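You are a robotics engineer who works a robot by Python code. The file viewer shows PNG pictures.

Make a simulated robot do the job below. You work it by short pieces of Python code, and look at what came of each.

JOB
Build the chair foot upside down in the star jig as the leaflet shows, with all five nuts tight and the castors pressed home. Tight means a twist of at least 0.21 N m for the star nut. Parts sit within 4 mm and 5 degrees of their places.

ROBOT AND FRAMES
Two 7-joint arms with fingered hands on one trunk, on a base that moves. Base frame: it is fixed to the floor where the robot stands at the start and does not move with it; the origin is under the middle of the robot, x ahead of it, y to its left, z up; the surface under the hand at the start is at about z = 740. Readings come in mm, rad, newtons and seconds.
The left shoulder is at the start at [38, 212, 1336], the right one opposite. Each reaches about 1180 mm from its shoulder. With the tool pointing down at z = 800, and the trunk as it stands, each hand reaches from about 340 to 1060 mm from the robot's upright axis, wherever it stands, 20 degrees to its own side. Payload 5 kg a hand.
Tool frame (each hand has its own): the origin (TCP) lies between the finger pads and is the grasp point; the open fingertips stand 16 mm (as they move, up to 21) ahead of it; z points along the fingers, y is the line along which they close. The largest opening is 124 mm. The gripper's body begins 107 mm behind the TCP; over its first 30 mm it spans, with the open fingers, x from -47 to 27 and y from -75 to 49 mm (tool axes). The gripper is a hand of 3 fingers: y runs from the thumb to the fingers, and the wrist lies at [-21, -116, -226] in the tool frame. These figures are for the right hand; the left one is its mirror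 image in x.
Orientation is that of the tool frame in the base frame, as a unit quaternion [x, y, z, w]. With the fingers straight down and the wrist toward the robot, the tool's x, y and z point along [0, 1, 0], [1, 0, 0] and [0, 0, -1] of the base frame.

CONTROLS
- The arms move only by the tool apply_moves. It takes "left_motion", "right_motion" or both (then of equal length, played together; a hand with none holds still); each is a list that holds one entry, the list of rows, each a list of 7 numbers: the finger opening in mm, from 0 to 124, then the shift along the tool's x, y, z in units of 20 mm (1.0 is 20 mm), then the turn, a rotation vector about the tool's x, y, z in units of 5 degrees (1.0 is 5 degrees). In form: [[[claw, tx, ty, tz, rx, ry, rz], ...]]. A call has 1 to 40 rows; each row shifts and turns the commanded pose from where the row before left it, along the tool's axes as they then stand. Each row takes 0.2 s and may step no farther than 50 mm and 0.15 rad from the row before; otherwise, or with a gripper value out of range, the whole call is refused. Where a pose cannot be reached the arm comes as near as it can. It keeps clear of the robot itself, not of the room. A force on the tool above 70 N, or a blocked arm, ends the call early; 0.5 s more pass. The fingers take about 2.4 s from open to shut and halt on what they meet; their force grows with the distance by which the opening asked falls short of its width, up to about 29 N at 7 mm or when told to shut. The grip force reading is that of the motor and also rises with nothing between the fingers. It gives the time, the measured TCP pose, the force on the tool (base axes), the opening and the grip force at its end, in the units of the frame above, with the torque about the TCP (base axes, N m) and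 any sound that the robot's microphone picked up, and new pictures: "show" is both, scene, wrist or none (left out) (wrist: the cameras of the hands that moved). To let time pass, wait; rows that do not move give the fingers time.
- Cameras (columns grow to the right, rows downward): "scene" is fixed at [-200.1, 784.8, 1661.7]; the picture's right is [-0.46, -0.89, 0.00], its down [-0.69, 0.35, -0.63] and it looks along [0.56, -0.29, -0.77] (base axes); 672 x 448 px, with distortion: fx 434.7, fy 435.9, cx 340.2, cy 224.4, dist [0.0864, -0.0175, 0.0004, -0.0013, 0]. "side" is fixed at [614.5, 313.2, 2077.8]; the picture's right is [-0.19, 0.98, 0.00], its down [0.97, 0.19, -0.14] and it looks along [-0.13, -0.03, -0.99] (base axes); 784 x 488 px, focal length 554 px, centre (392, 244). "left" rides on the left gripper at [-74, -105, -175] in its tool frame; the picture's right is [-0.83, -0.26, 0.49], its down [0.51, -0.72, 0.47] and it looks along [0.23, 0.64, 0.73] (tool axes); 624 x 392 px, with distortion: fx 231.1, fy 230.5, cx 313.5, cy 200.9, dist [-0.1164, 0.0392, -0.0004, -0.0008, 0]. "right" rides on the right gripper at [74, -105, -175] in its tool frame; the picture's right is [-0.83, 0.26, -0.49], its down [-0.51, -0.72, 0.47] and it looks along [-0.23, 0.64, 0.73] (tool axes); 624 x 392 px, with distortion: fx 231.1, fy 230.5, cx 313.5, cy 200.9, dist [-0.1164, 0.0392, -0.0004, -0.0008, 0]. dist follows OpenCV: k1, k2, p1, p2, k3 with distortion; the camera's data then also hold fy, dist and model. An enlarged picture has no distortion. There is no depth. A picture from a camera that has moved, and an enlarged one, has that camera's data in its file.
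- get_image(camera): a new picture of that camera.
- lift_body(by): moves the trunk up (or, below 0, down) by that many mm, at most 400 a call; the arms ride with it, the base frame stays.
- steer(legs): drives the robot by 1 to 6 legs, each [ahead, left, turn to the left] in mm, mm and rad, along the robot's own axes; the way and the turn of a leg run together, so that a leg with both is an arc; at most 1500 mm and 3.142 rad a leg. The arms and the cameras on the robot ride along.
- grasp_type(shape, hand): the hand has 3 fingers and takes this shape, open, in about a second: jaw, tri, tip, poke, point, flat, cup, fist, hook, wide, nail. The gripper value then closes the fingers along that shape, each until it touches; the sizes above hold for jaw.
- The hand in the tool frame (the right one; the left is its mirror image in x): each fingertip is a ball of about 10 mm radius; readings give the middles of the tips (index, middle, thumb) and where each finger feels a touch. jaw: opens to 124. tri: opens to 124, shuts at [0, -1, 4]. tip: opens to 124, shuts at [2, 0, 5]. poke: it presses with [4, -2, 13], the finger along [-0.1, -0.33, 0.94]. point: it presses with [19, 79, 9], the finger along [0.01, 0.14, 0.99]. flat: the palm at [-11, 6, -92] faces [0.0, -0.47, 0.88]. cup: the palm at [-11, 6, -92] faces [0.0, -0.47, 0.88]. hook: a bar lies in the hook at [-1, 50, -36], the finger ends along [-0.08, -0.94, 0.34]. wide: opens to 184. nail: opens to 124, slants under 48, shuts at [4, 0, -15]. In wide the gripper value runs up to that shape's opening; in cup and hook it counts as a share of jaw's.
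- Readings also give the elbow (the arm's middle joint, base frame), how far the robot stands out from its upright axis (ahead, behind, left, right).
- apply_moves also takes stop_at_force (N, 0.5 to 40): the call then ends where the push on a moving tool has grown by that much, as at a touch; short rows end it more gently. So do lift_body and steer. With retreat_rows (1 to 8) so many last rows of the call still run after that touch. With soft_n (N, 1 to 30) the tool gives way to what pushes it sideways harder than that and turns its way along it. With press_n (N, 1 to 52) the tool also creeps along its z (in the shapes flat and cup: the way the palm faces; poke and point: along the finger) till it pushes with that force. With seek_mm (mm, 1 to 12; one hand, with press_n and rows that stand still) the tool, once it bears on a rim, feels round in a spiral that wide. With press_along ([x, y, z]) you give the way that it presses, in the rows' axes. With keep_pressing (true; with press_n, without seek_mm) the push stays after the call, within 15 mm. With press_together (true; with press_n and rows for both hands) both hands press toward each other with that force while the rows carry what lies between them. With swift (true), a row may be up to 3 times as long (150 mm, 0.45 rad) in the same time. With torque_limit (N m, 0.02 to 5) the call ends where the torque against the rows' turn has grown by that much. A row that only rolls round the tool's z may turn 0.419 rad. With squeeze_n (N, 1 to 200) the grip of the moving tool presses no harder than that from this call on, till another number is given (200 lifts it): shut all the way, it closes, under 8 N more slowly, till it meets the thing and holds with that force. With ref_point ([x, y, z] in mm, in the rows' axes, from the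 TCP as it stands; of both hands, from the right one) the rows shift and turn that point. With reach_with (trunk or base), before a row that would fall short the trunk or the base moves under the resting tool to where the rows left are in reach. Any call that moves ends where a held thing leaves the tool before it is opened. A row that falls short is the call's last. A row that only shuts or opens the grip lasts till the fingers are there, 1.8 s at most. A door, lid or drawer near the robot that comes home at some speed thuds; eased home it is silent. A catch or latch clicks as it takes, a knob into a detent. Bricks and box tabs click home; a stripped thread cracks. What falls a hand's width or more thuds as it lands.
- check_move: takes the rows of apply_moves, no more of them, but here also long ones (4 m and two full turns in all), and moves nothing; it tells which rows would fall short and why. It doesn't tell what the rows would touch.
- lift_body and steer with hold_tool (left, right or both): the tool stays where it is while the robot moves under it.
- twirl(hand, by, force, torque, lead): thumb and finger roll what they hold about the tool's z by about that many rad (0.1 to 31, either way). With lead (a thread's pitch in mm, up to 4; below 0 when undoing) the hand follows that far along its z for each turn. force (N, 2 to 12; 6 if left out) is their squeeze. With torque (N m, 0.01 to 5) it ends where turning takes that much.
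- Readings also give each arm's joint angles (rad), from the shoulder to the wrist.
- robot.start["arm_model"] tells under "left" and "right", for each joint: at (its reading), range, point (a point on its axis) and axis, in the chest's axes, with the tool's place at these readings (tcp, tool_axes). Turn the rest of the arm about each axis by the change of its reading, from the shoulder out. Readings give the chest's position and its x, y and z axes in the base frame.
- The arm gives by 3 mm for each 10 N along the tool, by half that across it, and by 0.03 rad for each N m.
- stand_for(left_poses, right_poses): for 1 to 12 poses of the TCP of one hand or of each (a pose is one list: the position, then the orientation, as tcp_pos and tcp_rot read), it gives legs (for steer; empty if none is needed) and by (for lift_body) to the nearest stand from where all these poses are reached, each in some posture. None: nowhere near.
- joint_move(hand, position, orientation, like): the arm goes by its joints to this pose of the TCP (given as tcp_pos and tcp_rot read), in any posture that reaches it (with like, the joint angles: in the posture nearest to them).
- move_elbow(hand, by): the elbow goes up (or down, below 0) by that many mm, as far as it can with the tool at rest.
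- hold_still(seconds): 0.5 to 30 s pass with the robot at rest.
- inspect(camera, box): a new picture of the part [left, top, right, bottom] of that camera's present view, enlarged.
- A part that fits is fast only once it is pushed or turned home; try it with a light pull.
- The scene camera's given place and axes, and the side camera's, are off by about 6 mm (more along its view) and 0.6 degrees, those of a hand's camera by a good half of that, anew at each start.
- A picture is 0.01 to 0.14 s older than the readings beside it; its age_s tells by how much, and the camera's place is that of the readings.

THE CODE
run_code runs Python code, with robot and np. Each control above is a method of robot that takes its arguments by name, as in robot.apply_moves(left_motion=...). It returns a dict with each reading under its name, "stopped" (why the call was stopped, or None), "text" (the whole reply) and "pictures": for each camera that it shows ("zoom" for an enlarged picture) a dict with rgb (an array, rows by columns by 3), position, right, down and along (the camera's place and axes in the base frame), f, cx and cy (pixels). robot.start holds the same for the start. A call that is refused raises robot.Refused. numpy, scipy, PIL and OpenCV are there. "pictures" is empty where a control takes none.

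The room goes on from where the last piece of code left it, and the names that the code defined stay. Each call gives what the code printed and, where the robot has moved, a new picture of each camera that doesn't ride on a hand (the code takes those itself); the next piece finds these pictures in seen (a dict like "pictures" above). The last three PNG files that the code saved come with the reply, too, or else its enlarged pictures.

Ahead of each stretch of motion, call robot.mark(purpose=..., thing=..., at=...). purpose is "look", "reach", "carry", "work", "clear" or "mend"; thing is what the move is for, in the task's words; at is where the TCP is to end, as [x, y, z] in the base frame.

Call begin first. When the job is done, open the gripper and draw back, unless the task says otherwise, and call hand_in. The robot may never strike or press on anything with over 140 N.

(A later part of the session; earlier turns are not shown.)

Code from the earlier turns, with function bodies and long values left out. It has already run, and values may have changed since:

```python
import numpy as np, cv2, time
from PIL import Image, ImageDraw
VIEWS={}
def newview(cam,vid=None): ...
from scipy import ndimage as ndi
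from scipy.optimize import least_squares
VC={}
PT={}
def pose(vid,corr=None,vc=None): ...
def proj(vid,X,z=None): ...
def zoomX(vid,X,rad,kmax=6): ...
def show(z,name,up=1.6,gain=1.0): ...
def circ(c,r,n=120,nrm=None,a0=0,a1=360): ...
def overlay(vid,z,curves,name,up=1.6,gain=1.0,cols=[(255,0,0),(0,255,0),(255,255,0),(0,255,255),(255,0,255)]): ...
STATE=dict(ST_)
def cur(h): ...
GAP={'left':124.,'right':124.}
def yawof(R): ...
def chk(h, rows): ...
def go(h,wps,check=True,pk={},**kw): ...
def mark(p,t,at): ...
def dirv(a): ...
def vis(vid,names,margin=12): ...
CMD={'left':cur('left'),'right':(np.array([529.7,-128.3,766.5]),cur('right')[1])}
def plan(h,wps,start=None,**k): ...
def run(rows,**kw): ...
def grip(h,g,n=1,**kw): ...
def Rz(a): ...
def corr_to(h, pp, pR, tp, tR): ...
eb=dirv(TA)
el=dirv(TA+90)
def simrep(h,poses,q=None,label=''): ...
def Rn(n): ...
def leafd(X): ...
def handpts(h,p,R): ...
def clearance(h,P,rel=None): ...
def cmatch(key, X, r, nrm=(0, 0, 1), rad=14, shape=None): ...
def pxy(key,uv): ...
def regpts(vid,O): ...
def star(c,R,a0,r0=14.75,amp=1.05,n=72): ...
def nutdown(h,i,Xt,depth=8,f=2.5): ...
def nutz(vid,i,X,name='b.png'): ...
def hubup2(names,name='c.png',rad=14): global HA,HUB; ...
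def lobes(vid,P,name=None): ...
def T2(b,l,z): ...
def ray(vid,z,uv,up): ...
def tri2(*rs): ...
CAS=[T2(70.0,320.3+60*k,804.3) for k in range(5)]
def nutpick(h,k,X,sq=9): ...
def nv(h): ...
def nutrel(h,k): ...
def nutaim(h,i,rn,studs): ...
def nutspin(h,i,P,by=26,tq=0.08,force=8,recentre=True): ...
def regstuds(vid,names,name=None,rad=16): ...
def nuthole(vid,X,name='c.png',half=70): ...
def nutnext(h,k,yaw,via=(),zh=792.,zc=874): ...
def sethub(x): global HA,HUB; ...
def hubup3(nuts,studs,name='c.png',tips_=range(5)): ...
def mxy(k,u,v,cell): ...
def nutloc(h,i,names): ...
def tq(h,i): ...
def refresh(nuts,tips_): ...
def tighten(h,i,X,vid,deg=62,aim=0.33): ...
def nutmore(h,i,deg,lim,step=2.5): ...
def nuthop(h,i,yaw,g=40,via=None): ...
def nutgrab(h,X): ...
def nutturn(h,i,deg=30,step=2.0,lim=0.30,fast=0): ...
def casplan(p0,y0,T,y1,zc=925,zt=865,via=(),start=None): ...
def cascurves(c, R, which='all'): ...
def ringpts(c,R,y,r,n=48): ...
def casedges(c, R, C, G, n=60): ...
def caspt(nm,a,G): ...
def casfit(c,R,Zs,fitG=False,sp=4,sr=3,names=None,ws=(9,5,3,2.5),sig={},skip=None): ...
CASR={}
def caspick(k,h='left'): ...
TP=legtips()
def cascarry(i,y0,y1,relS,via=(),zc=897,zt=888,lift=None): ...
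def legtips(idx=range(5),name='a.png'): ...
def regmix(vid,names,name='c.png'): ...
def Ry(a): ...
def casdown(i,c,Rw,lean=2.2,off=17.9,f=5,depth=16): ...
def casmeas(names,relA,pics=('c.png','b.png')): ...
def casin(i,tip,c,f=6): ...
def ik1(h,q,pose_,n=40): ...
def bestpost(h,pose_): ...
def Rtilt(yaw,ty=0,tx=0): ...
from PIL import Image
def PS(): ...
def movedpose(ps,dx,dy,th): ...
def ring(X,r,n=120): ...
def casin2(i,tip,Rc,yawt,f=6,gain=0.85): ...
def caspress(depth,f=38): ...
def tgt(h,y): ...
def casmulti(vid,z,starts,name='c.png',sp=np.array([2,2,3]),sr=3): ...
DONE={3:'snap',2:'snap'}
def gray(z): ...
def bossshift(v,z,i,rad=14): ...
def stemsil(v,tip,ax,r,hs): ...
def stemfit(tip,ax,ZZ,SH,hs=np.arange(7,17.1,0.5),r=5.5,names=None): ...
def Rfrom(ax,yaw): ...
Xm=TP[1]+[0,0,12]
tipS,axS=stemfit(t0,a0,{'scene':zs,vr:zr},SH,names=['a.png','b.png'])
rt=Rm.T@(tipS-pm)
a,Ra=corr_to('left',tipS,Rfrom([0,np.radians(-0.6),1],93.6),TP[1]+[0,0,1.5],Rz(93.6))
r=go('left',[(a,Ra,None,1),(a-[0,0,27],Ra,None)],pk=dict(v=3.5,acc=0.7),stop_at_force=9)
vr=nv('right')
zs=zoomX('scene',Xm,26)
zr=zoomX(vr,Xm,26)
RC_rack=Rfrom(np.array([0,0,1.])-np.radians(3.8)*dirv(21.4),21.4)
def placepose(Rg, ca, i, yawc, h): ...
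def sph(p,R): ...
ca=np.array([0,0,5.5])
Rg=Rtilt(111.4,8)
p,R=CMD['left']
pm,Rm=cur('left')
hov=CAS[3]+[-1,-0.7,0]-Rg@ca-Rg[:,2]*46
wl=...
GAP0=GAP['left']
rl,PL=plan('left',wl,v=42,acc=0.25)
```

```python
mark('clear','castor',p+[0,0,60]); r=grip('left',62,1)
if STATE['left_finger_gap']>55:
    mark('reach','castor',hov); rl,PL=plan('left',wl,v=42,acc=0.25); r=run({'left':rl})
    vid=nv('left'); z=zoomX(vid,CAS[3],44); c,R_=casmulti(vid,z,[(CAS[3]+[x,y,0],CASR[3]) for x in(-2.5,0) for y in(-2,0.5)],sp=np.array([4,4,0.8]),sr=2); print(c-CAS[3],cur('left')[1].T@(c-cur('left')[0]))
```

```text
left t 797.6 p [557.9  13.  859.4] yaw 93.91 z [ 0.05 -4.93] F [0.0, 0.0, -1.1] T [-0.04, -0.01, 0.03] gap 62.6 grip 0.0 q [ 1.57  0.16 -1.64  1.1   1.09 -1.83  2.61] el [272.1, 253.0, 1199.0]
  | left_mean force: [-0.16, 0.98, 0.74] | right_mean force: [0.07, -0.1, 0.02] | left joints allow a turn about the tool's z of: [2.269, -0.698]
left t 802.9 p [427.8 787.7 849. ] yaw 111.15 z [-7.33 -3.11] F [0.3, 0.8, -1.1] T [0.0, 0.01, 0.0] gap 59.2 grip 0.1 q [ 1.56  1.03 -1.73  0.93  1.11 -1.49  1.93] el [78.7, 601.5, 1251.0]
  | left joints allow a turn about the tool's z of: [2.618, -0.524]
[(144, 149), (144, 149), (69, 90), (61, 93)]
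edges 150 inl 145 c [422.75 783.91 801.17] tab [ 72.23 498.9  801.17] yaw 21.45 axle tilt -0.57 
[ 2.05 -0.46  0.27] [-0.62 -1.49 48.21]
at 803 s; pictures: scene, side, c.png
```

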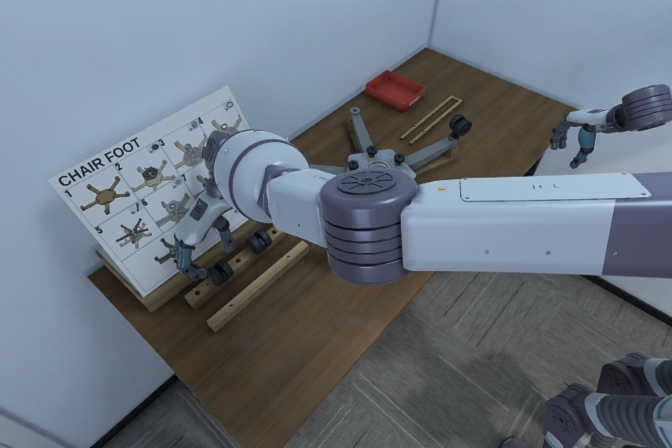

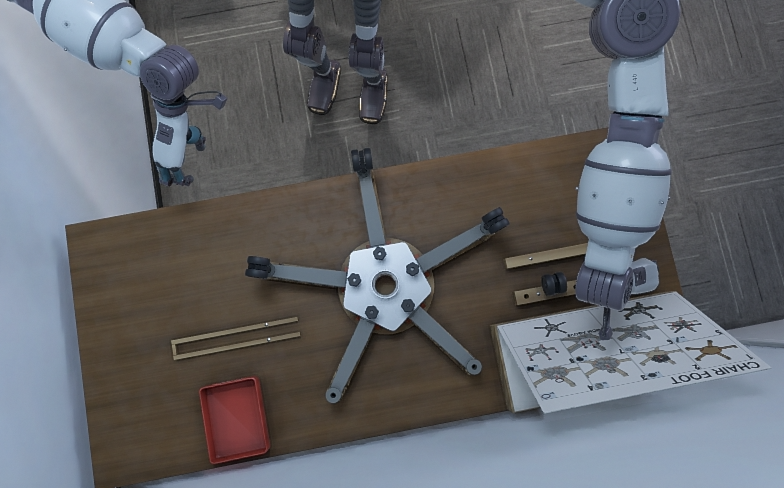

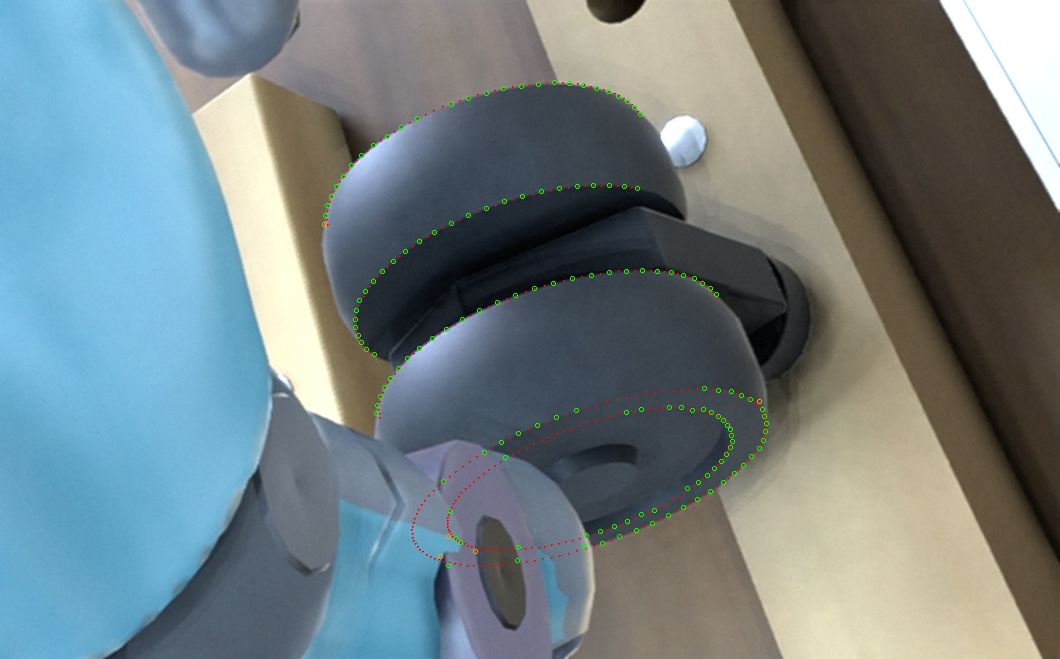

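```python
def widpick(X,g=58,ca=np.array([0,0,4.5])):
    h='left'; pm,Rm=cur(h); d=Rm@(Rm.T@(X-pm)-ca); t=CMD[h][0]+d; mark('reach','castor',pm+d); dz_=Rm[:,2]*(d@Rm[:,2])
    rows,PL=plan(h,[(t-dz_*0.6,None,None,8),(t,None,None)],v=14,acc=0.4)
    for q in rows: q[0]=float(g)
    r=run({h:rows},stop_at_force=6)
    if r['stopped']: return None
    r=grip(h,0,4,squeeze_n=28)
    if r[h+'_grip_force']<15: r=grip(h,0,2)
    pm,Rm=cur(h); print(STATE[h+'_fingertips'],'castor in tool',Rm.T@(X-pm)); return r
r=widpick(c)
vid=nv('left'); pm,Rm=cur('left'); z=zoomX(vid,c,44); c4,R4_=casmulti(vid,z,[(c+[x,y,0],R_) for x in(-1.5,1.5) for y in(-1.5,1.5)],sp=np.array([3,3,0.8]),sr=2); relW=Rm.T@(c4-pm); Rgm=Rm.copy(); print(relW)
```

```text
left t 805.1 p [422.4 784.6 804.3] yaw 111.15 z [-7.23 -2.98] F [0.2, -0.3, 0.3] T [-0.01, 0.03, -0.01] gap 59.2 grip 0.1 q [ 1.49  0.99 -1.71  0.88  1.11 -1.43  1.95] el [87.1, 594.6, 1228.2]
  | left joints allow a turn about the tool's z of: [1.571, -0.524]
left t 806.7 p [422.2 785.1 805.1] yaw 111.15 z [-7.23 -2.98] F [-0.6, 0.6, 0.2] T [0.06, -0.01, -0.03] gap 37.2 grip 28.1 q [ 1.49  0.99 -1.72  0.88  1.11 -1.43  1.95] el [87.1, 594.6, 1228.2]
  | left_mean force: [-0.13, 0.27, 0.01] | left_touch: [[-12.2, 21.0, 5.6], [12.4, 21.5, 5.0], [-0.3, -23.8, 3.1]] | right_mean force: [-0.11, -0.04, -0.16] | left joints allow a turn about the tool's z of: [1.571, -0.524]
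[[-12.4, 28.3, 5.0], [13.8, 26.5, 4.9], [-0.2, -31.0, 2.8]] castor in tool [-0.62 -1.29  3.88]
[(117, 126), (116, 127), (69, 93), (62, 88)]
edges 128 inl 119 c [422.33 781.66 801.6 ] tab [ 71.02 496.95 801.6 ] yaw 21.53 axle tilt 2.41 
[ 0.63 -3.24  3.63]
at 807 s; pictures: scene, side, c.png
```

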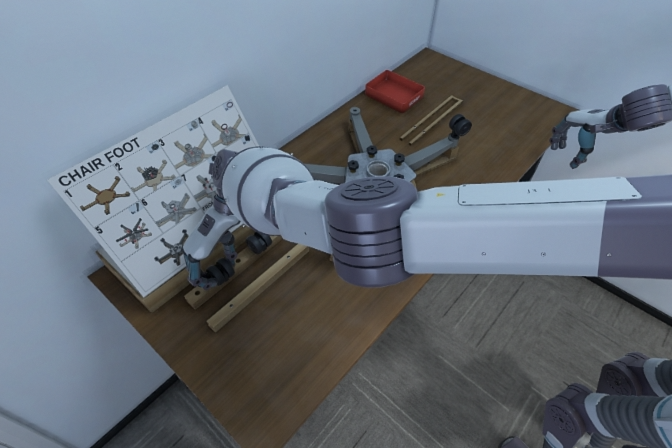

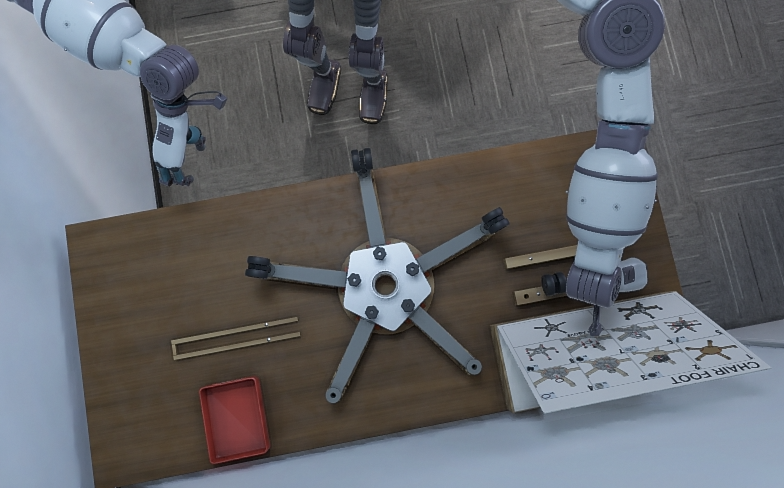

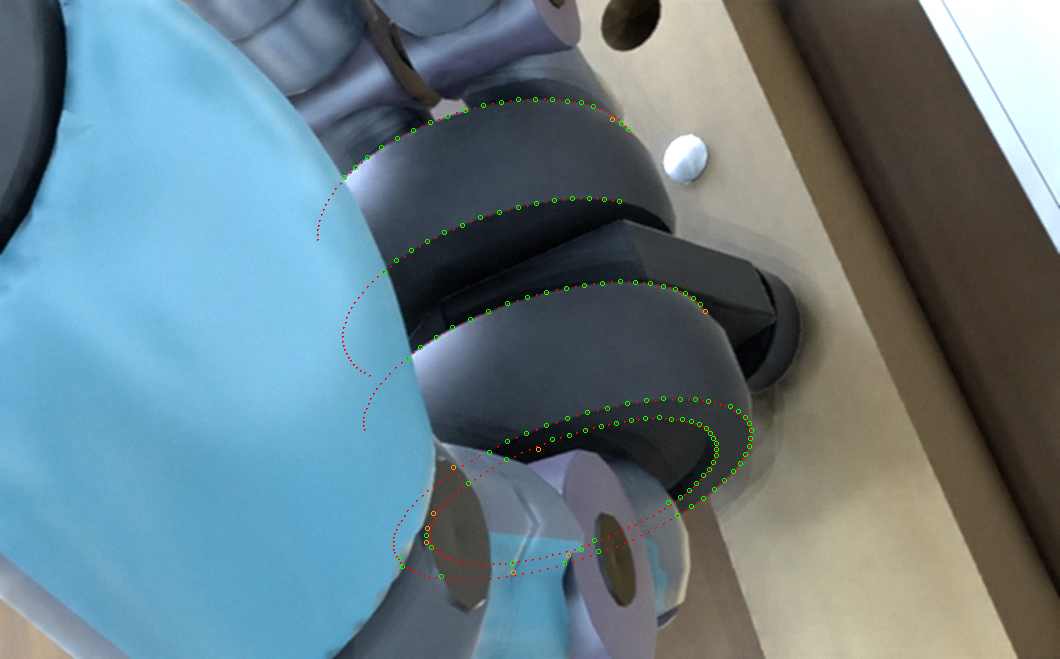

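```python
Rheld=Rfrom(np.array([0,0,1.])-np.radians(4.3)*dirv(21.4)-np.radians(2.4)*dirv(111.4),21.5); RrelW=Rgm.T@Rheld
def placepose2(i,yawc,h):
    Rt=Rz(yawc)@RrelW.T; axle=TP[i]+[0,0,h]-Rz(yawc)@np.array([14,0,-57.]); return axle-Rt@relW,Rt
p,R=CMD['left']; pm,Rm=cur('left'); print(p-pm); tp,Rt=placepose2(4,237.8,12); tpc=tp+(p-pm)*[0.5,0.5,1]
w=[(p+[0,0,12],None,None,8),(np.r_[p[:2],890],None,None,40),(T2(55,400,920),Rtilt(70,8),None,60),(T2(55,280,922),Rtilt(30,8),None,60),(T2(80,160,922),Rtilt(-5,10),None,60),(np.r_[(tpc-22*el-45*eb)[:2],912],Rt,None,40),(tpc,Rt,None)]
rl,PL=plan('left',w,v=38,acc=0.25); print(tp,chk('left',rl),clearance('left',PL),len(rl)); simrep('left',PL)
print([sph(q_[0],q_[1])[0] for q_ in PL]); print([round(yawof(q_[1])) for q_ in PL])
```

```text
[-0.31 -2.35  3.43]
[692.07 529.79 889.46] every row is in reach (15, 'leaflet', 1, 24) 25
 side wall: elbow 1153 wrist 1000; back wall wrist 214; elbow zmin 1235; joint margin 0.47 (j6); err 0.0 end q [ 1.63  0.8  -1.68  0.81  1.9  -0.67 -0.78] elbow [ 166.  530. 1252.]
[40, 50, 65, 75, 77, 76, 76, 74, 73, 71, 69, 67, 64, 62, 59, 56, 62, 72, 83, 91, 88, 59, 35, 21, 15]
[111, 111, 111, 104, 97, 89, 82, 75, 67, 60, 52, 45, 37, 30, 22, 15, 8, 0, -7, -15, -22, -29, -32, -32, -32]
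at 807 s; pictures: scene, side
```

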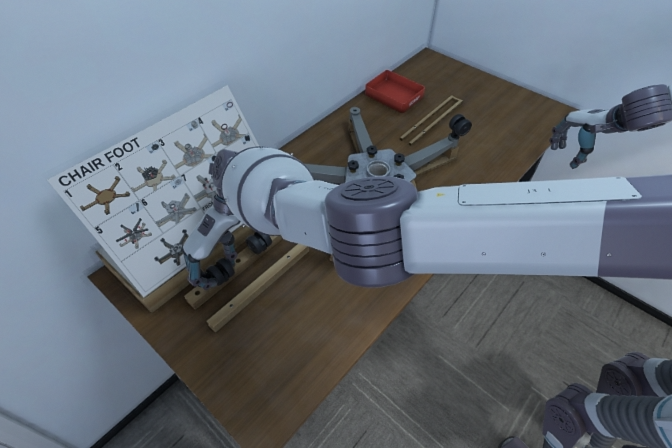

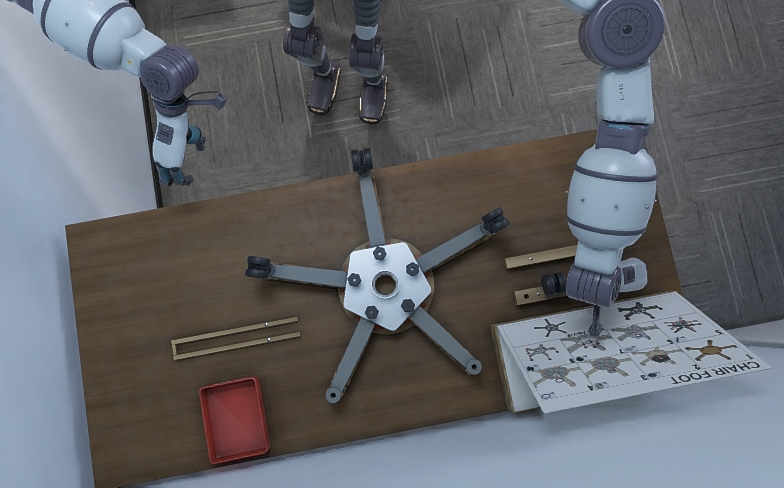

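```python
mark('carry','castor',tp); r=run({'left':rl})
vid=nv('left'); print(vis(vid,list(PT)).keys()); Image.fromarray(np.array(VIEWS[vid]['p']['rgb'],np.uint8)).resize((1248,784),Image.LANCZOS).save('a.png')
newview('scene'); zs=zoomX('scene',TP[4]+[0,0,25],60); overlay('scene',zs,[circ(TP[4],16.2)],'b.png',1.5,1.6)
```

```text
left t 812.2 p [693.4 529.  890.5] yaw -32.28 z [ 4.31 11.33] F [0.0, 0.8, -1.0] T [-0.02, 0.0, -0.02] gap 36.4 grip 28.4 q [ 1.6   0.79 -1.63  0.79  1.88 -0.68 -0.8 ] el [163.8, 525.0, 1245.0]
  | left_touch: [[-11.6, 21.1, 4.7], [12.8, 21.7, 5.5], [0.7, -22.6, 2.3]] | left joints allow a turn about the tool's z of: [0.349, -0.175]
dict_keys(['n3', 'n4', 'n5', 's2', 's3', 'v0', 'v4', 'T0', 'w0', 'T4', 'w4'])
at 812 s; pictures: scene, side, a.png, b.png
```

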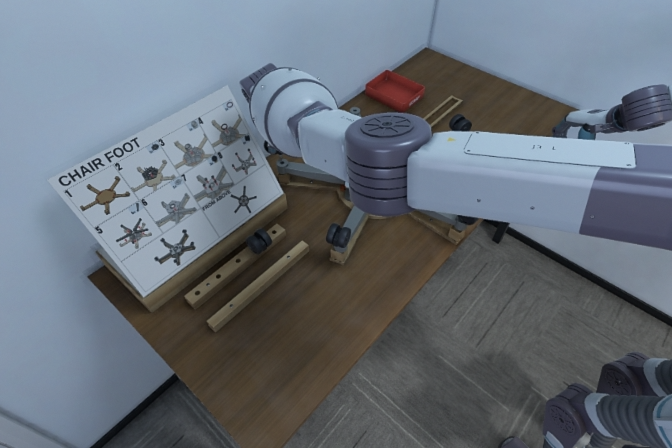

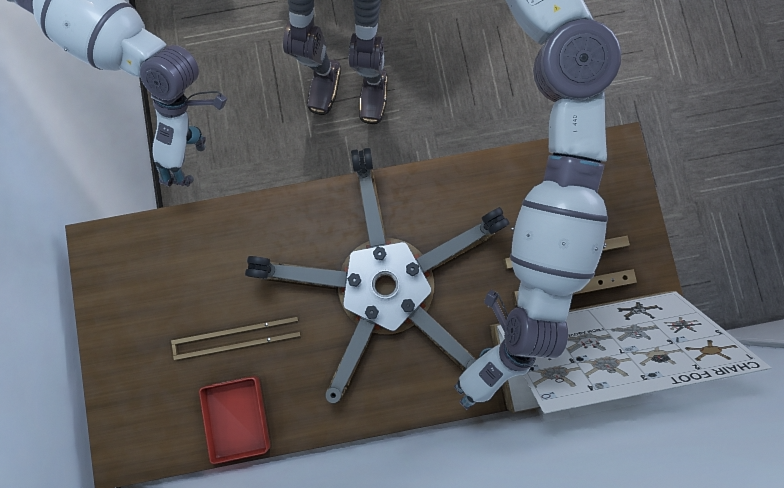

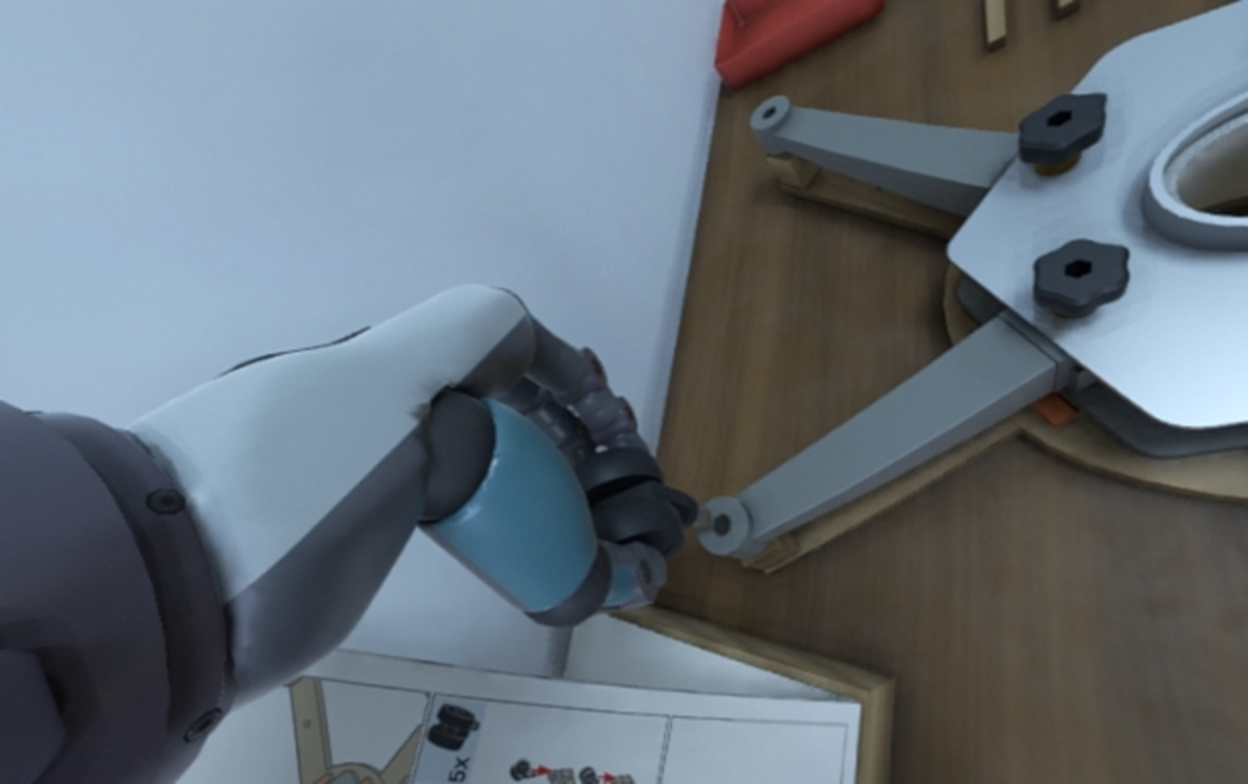

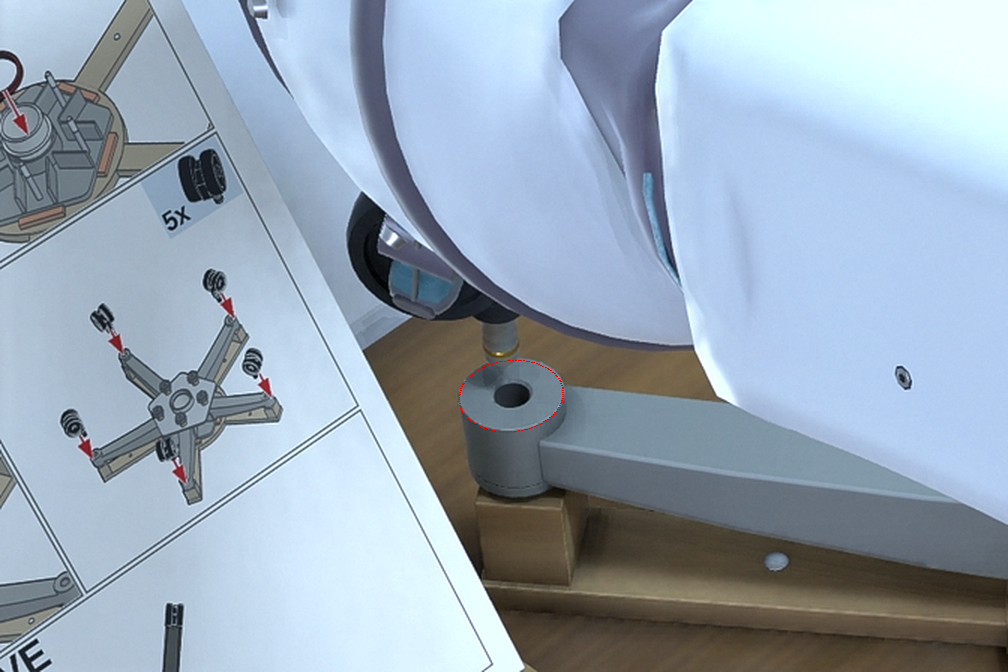

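```python
def regboss(vid,i,names):
    regmix(vid,names,'d.png')
regmix(vid,['T0','T4','w0','w4','s2'],'d.png'); pm,Rm=cur('left'); c0=pm+Rm@relW; z=zoomX(vid,c0,40)
c,R_=casmulti(vid,z,[(c0+[x,y,0],Rm@RrelW) for x in(-1.2,1.2) for y in(-1.2,1.2)],sp=np.array([3,3,1.2]),sr=3); print(Rm.T@(c-pm),'axis',np.degrees(R_[:2,2]))
t0=c+R_@np.array([14,0,-57.]); print('tip from wheels',t0-TP[4])
Xm=TP[4]+[0,0,15]; zs=zoomX('scene',Xm,26); zl=zoomX(vid,Xm,26); SH={'scene':bossshift('scene',zs,4),vid:bossshift(vid,zl,4)}; print(SH)
tipS,axS=stemfit(t0,R_[:,2],{'scene':zs,vid:zl},SH,hs=np.arange(1,14.1,0.5),names=['a.png','b.png']); print(tipS-TP[4])
```

```text
registered L187 4 [ 0.08 -1.32 -1.11  1.16  1.29 -0.05] res 11.4
[(112, 124), (111, 120), (110, 123), (107, 119)]
edges 119 inl 111 c [691.84 531.98 887.26] tab [230.97 166.2  887.26] yaw -122.54 axle tilt 0.22 
[ 0.96 -2.77  3.64] axis [0.1  0.57]
tip from wheels [ 1.73 -1.31 13.19]
{'scene': array([ 0.5, -1.5]), 'L187': array([2.25, 7.5 ])}
stem edges 88 inl 40 r 5.40 lean deg (top toward x,y) [-1.3  -0.88]
[ 5.24 -0.13 13.19]
at 812 s; pictures: c.png, a.png, b.png
```

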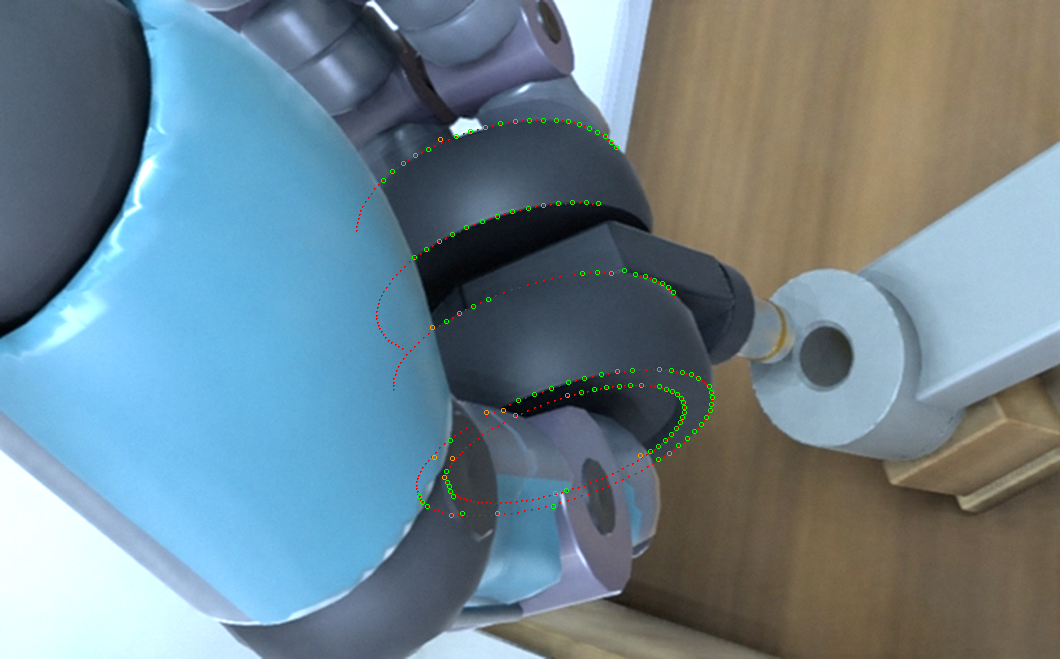

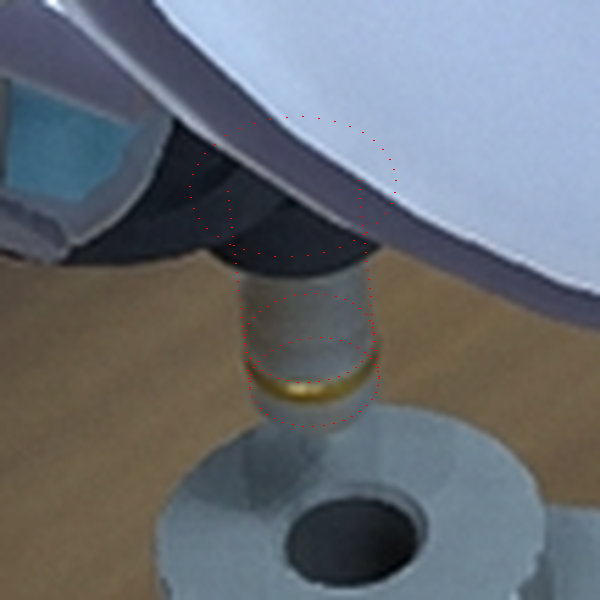

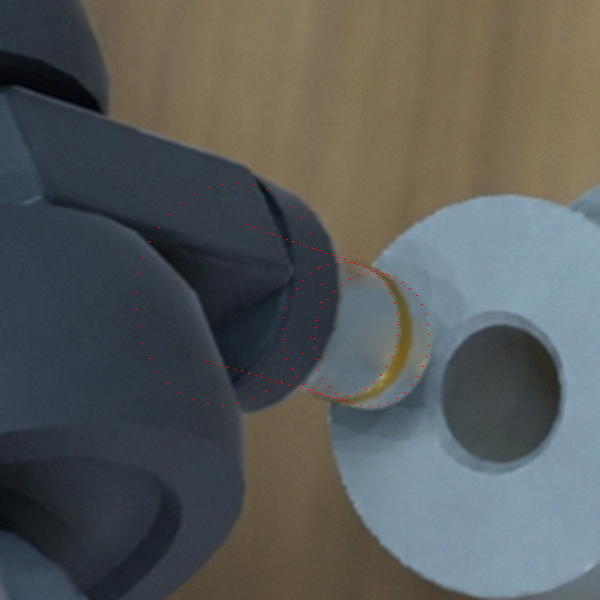

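```python
def tieboss(vid,i,z):
    # turn the view's correction so that the boss rim matches exactly
    d=bossshift(vid,z,i); u=proj(vid,TP[i],z)[0]+d; v0=VC.get(vid,np.zeros(6)).copy()
    def res(x): VC[vid]=v0+np.r_[x,0,0,0]; return np.r_[proj(vid,TP[i],z)[0]-u,x*0.02]
    s=least_squares(res,np.zeros(3)); VC[vid]=v0+np.r_[s.x,0,0,0]; return d
def widmeas(i,c0,R0,names,scene=True,reg=True):
    vid=nv('left')
    if reg: regmix(vid,names,'d.png')
    Xm=TP[i]+[0,0,12]; zl=zoomX(vid,Xm,26); print('boss shift',tieboss(vid,i,zl)); z=zoomX(vid,c0,40)
    c,R=casmulti(vid,z,[(c0+[x,y,0],R0) for x in(-1.2,1.2) for y in(-1.2,1.2)],sp=np.array([3,3,1.0]),sr=3)
    ZZ={vid:zl}; SH={vid:np.zeros(2)}
    if scene: newview('scene'); ZZ['scene']=zoomX('scene',Xm,26); SH['scene']=bossshift('scene',ZZ['scene'],i)
    return vid,c,R,ZZ,SH
def stemscore(ZZ,SH,c,R,pitch):
    Rp=R@Ry(pitch); t=c+Rp@np.array([14,0,-56.5]); a=Rp[:,2]; tot={}
    for v,z in ZZ.items():
        G=gray(z); gx,gy=[np.stack([cv2.Sobel(G[...,k],cv2.CV_32F,*d) for k in range(3)],-1) for d in((1,0),(0,1))]; C=pose(v)[1]; s=[]
        w=(C-t)-a*((C-t)@a); w/=np.linalg.norm(w); n=np.cross(a,w); arc=lambda h,r,a0:np.array([t+a*h+r*(np.cos(q)*w+np.sin(q)*n) for q in np.radians(np.linspace(-a0,a0,24))])
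        for S in stemsil(v,t,a,5.5,np.linspace(1,11,12))+[arc(20.7,9.6,75),arc(0.6,5.4,75)]:
            U=proj(v,S,z)+SH[v]-0.5; T=np.gradient(U,axis=0); N=np.c_[T[:,1],-T[:,0]]; N/=np.linalg.norm(N,axis=1)[:,None]
            g=np.sqrt(sum((ndi.map_coordinates(gx[...,k],U.T[::-1],order=1)*N[:,0]+ndi.map_coordinates(gy[...,k],U.T[::-1],order=1)*N[:,1])**2 for k in range(3))); s+=list(np.sqrt(g))
        tot[v]=np.mean(s)
    return tot,t,a
def drawstem(ZZ,SH,t,a,names=('a.png','b.png')):
    for (v,z),nm in zip(ZZ.items(),names):
        u0=proj(v,t+a*8,z)[0]; sc=np.linalg.norm(pose(v)[1]-t)/z['f']; hw=int(26/sc); box=[int(u0[0])-hw,int(u0[1])-hw]; k=640/(2*hw)
        im=Image.fromarray(np.clip(z['rgb']*1.6,0,255).astype(np.uint8)).crop((box[0],box[1],box[0]+2*hw,box[1]+2*hw)).resize((640,640),Image.LANCZOS); d=ImageDraw.Draw(im)
        for S in stemsil(v,t,a,5.5,np.arange(0,20.1,1))+[circ(t+a*h,5.5,40,a) for h in(0.6,4.3)]+[circ(t+a*20.7,9.6,60,a)]:
            for u,w_ in (proj(v,S,z)+SH[v]-box)*k: d.point([(u,w_),(u+1,w_),(u,w_+1)],fill=(255,0,0))
        im.save(nm)
vid,c,R_,ZZ,SH=widmeas(4,c,R_,['T0','T4','w0','w4','s2']); print(cur('left')[1].T@(c-cur('left')[0]))
PP=np.arange(-5,6.1,0.5); SC=[stemscore(ZZ,SH,c,R_,p_) for p_ in PP]
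for v in ZZ: print(v,PP[np.argmax([s[0][v] for s in SC])],np.round([s[0][v] for s in SC],1))
k=np.argmax([s[0][vid] for s in SC]); _,tipS,axS=SC[k]; print(tipS-TP[4],np.degrees(axS[:2])); drawstem(ZZ,SH,tipS,axS)
```

```text
registered L188 4 [ 0.29 -1.31 -0.68  1.21  1.18  0.08] res 9.9
boss shift [2.75 6.25]
[(115, 123), (114, 124), (112, 122), (59, 85)]
edges 122 inl 115 c [692.59 531.22 887.65] tab [231.39 165.22 887.65] yaw -122.58 axle tilt 0.43 
[ 0.8  -1.74  3.16]
L188 5.0 [3.2 3.3 3.4 3.3 3.5 3.7 4.1 4.1 3.9 3.6 3.6 3.5 3.6 3.9 4.5 4.8 4.6 4.5 4.5 4.7 4.9 4.9 4.5]
scene 3.0 [4.4 4.5 4.7 4.7 4.7 4.8 5.  5.1 5.3 5.6 5.7 5.7 5.8 6.  6.2 6.9 7.5 7.2 6.2 5.1 4.9 4.8 4.7]
[ 5.18  1.77 13.08] [-2.61 -3.29]
at 812 s; pictures: c.png, a.png, b.png
```

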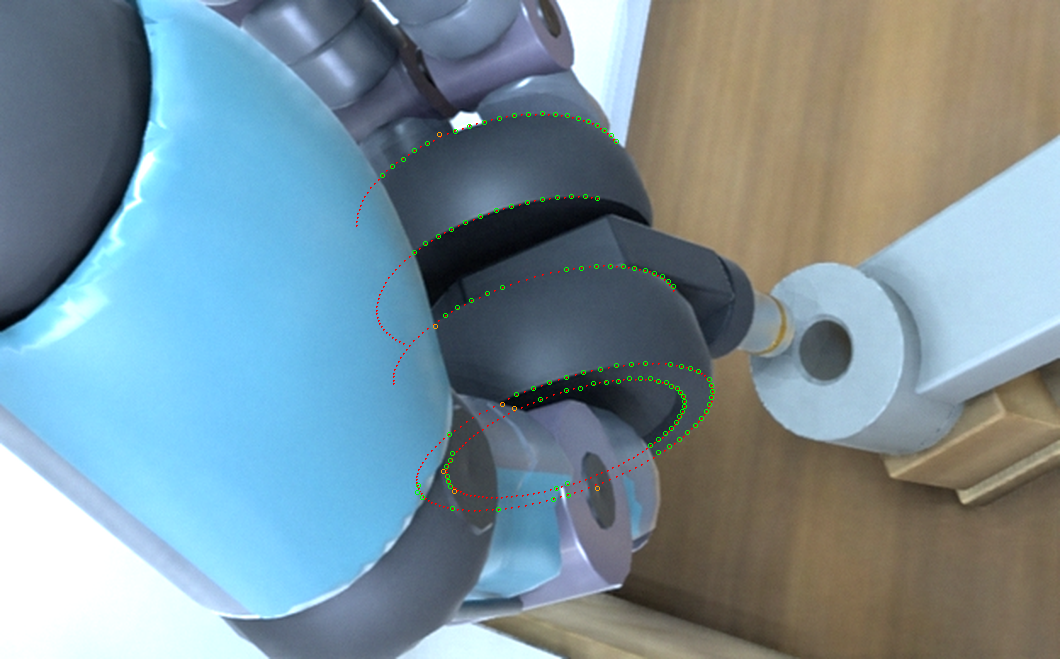

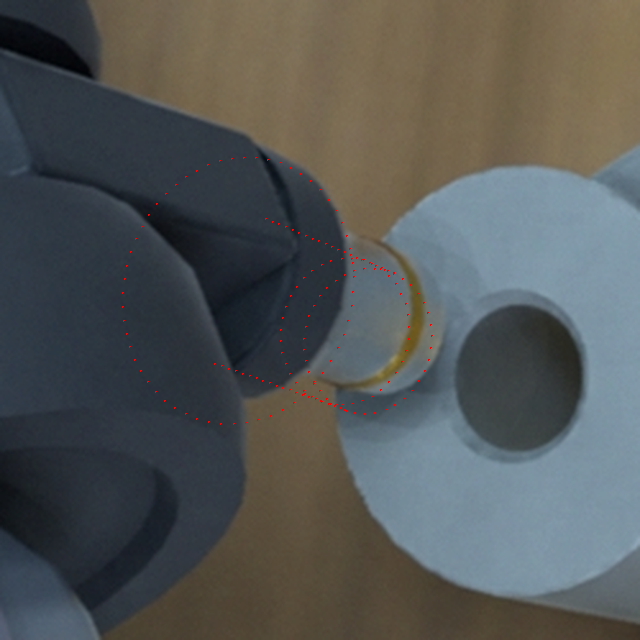

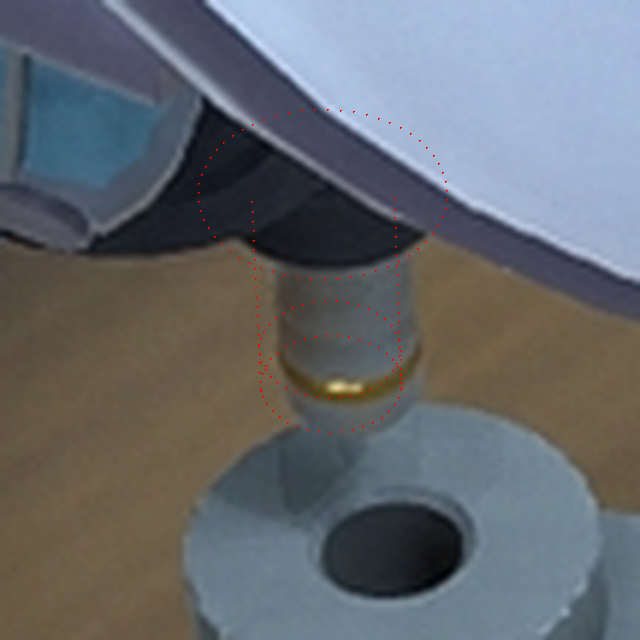

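```python
tipS=TP[4]+[5.3,-0.2,12.7]; Rc=Rfrom([np.radians(-1.8),np.radians(-1.1),1],237.4); pm,Rm=cur('left'); rt=Rm.T@(tipS-pm); rc=Rm.T@Rc; relW=Rm.T@(c-pm)
a,Ra=corr_to('left',tipS,Rc,TP[4]+[0,0,3],Rz(237.7)); mark('carry','castor',pm+TP[4]-tipS-[0,0,20])
r=go('left',[(a,Ra,None)],pk=dict(v=6,acc=0.5,w=0.04))
pm,Rm=cur('left'); t0=pm+Rm@rt; a0=(Rm@rc)[:,2]; print('by reading',t0-TP[4],np.degrees(a0[:2]))
vid,c,R_,ZZ,SH=widmeas(4,pm+Rm@relW,Rm@rc,['T0','w0','w4','s2']); print(Rm.T@(c-pm),'tip from wheels',c+R_@np.array([14,0,-56.5])-TP[4])
tipS,axS=stemfit(t0,a0,ZZ,SH,hs=np.arange(1,14.1,0.5)); print(tipS-TP[4]); drawstem(ZZ,SH,tipS,axS)
```

```text
left t 813.2 p [689.8 530.1 881.4] yaw -32.54 z [ 2.69 10.56] F [-0.7, -0.3, -0.2] T [-0.02, -0.03, 0.01] gap 36.4 grip 27.9 q [ 1.59  0.77 -1.62  0.75  1.91 -0.72 -0.83] el [168.0, 520.1, 1241.8]
  | left_touch: [[-11.4, 20.9, 4.6], [13.0, 21.0, 4.0], [0.8, -22.8, 2.4]] | left joints allow a turn about the tool's z of: [0.349, -0.175]
by reading [-0.11  0.1   3.91] [-0.11 -0.32]
registered L189 3 [ 1.19 -1.04  1.66  0.37  0.33 -0.03] res 6.8
boss shift [-2.5  8.5]
[(114, 120), (110, 121), (109, 119), (97, 113)]
edges 120 inl 113 c [688.53 532.64 879.69] tab [228.12 168.02 879.69] yaw -122.88 axle tilt -0.87 
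[ 1.1  -2.32  2.09] tip from wheels [-2.04  0.76  5.9 ]
stem edges 101 inl 59 r 5.50 lean deg (top toward x,y) [-1.41 -0.58]
[-0.94  0.77  3.91]
at 813 s; pictures: scene, side, c.png, a.png, b.png
```

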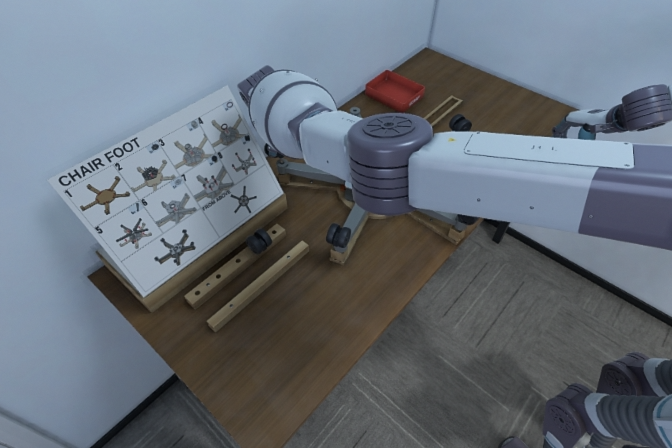

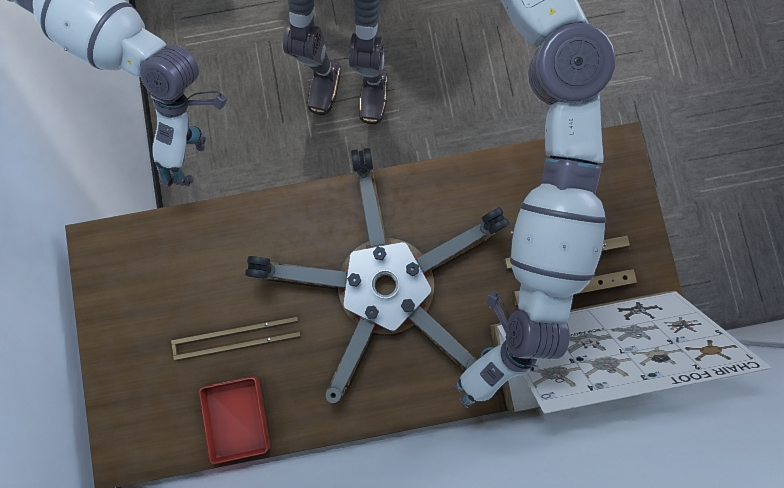

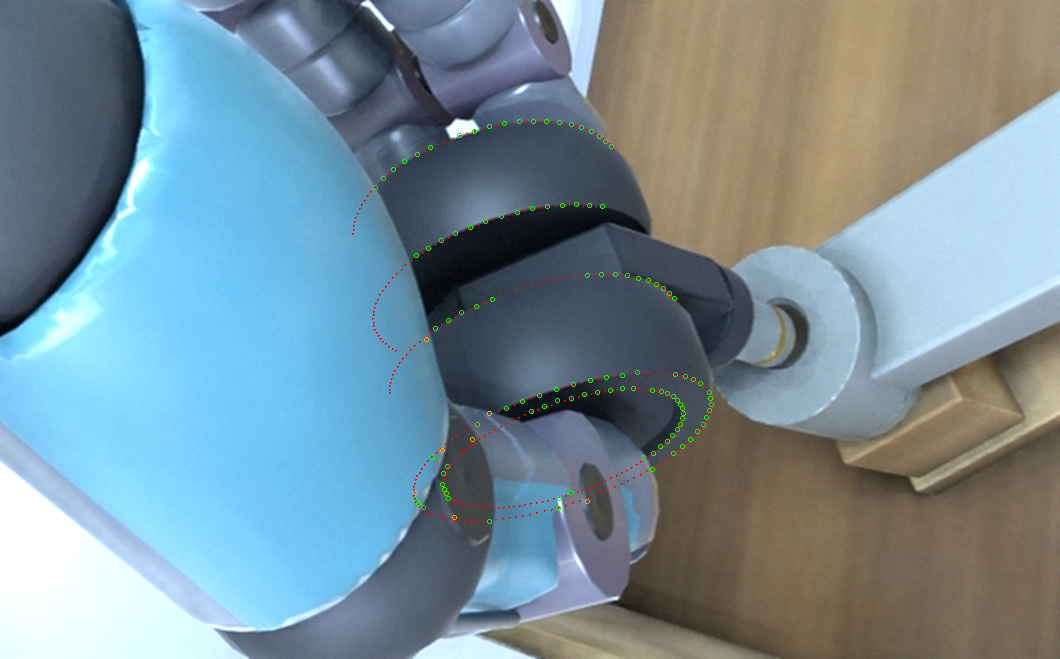

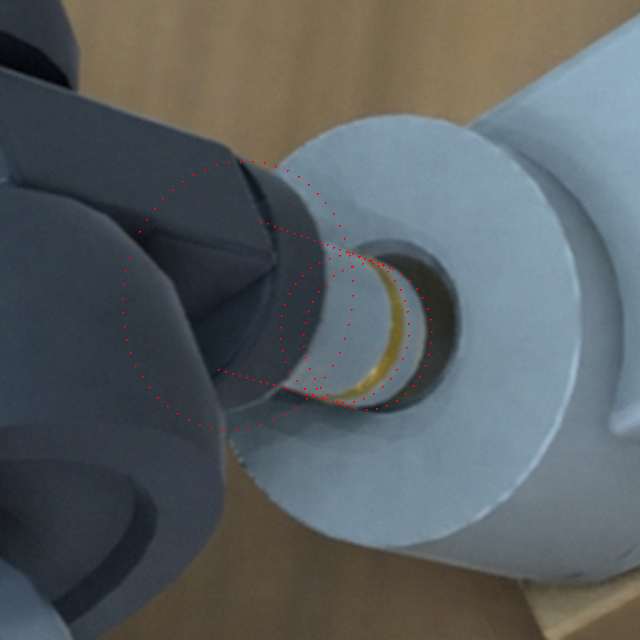

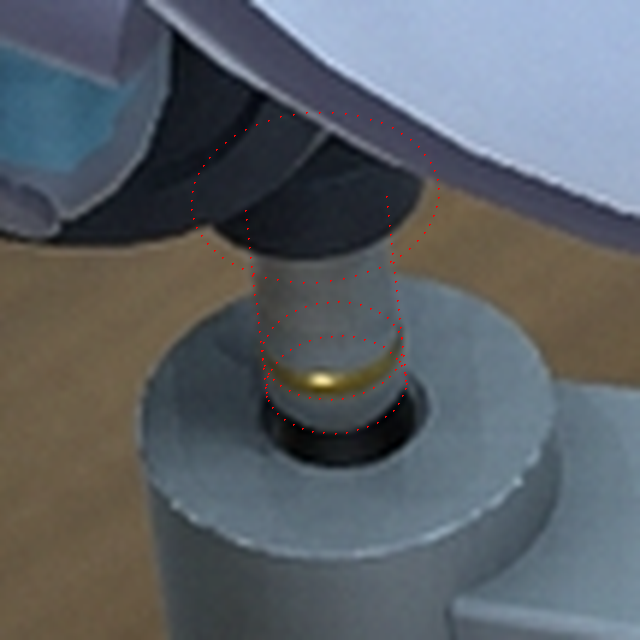

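```python
def insert(i,tipS,lean,yawc,yawt,f=9):
    STATE.pop('heard',None); pm,Rm=cur('left'); rt=Rm.T@(tipS-pm)
    a,Ra=corr_to('left',tipS,Rfrom([np.radians(lean[0]),np.radians(lean[1]),1],yawc),TP[i]+[0,0,1.5],Rz(yawt)); mark('work','castor',pm-[0,0,25])
    r=go('left',[(a,Ra,None,1),(a-[0,0,27],Ra,None)],pk=dict(v=3.5,acc=0.7),stop_at_force=f)
    pm,Rm=cur('left'); print(r.get('heard'),'tip by reading',pm+Rm@rt-TP[i],STATE['left_fingertips']); return r
r=insert(4,TP[4]+[-0.8,0.55,3.9],(-0.5,-0.5),237.3,237.6)
vid=nv('left'); show(zoomX(vid,TP[4]+[0,0,20],45),'a.png',1.5,1.8); newview('scene'); show(zoomX('scene',TP[4]+[0,0,12],26),'b.png',1.5,1.8)
```

```text
STOPPED: stopped in row 10 (left hand): the force on the tool changed by as much as was asked; the commanded pose now lies on the row's line, as far along as the tool got
left t 815.7 p [689.8 530.3 856.5] yaw -32.02 z [2.12 9.64] F [-0.9, -0.3, 0.1] T [-0.02, -0.06, -0.03] gap 36.7 grip 28.0 q [ 1.54  0.73 -1.57  0.66  1.94 -0.72 -0.89] el [178.6, 504.9, 1219.9]
  | left_touch: [[-12.2, 20.5, 5.1], [13.1, 20.0, 4.9], [-0.2, -24.6, 2.9]] | left joints allow a turn about the tool's z of: [0.175, -0.175] | heard: snap | stopped in row 10 (left hand): the force on the tool changed by as much as was asked; the commanded pose now lies on the row's line, as far along as the tool got
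snap tip by reading [ -1.21  -0.35 -20.78] [[-12.0, 26.7, 4.6], [13.1, 26.9, 4.1], [-0.5, -30.5, 3.1]]
at 816 s; pictures: scene, side, a.png, b.png
```

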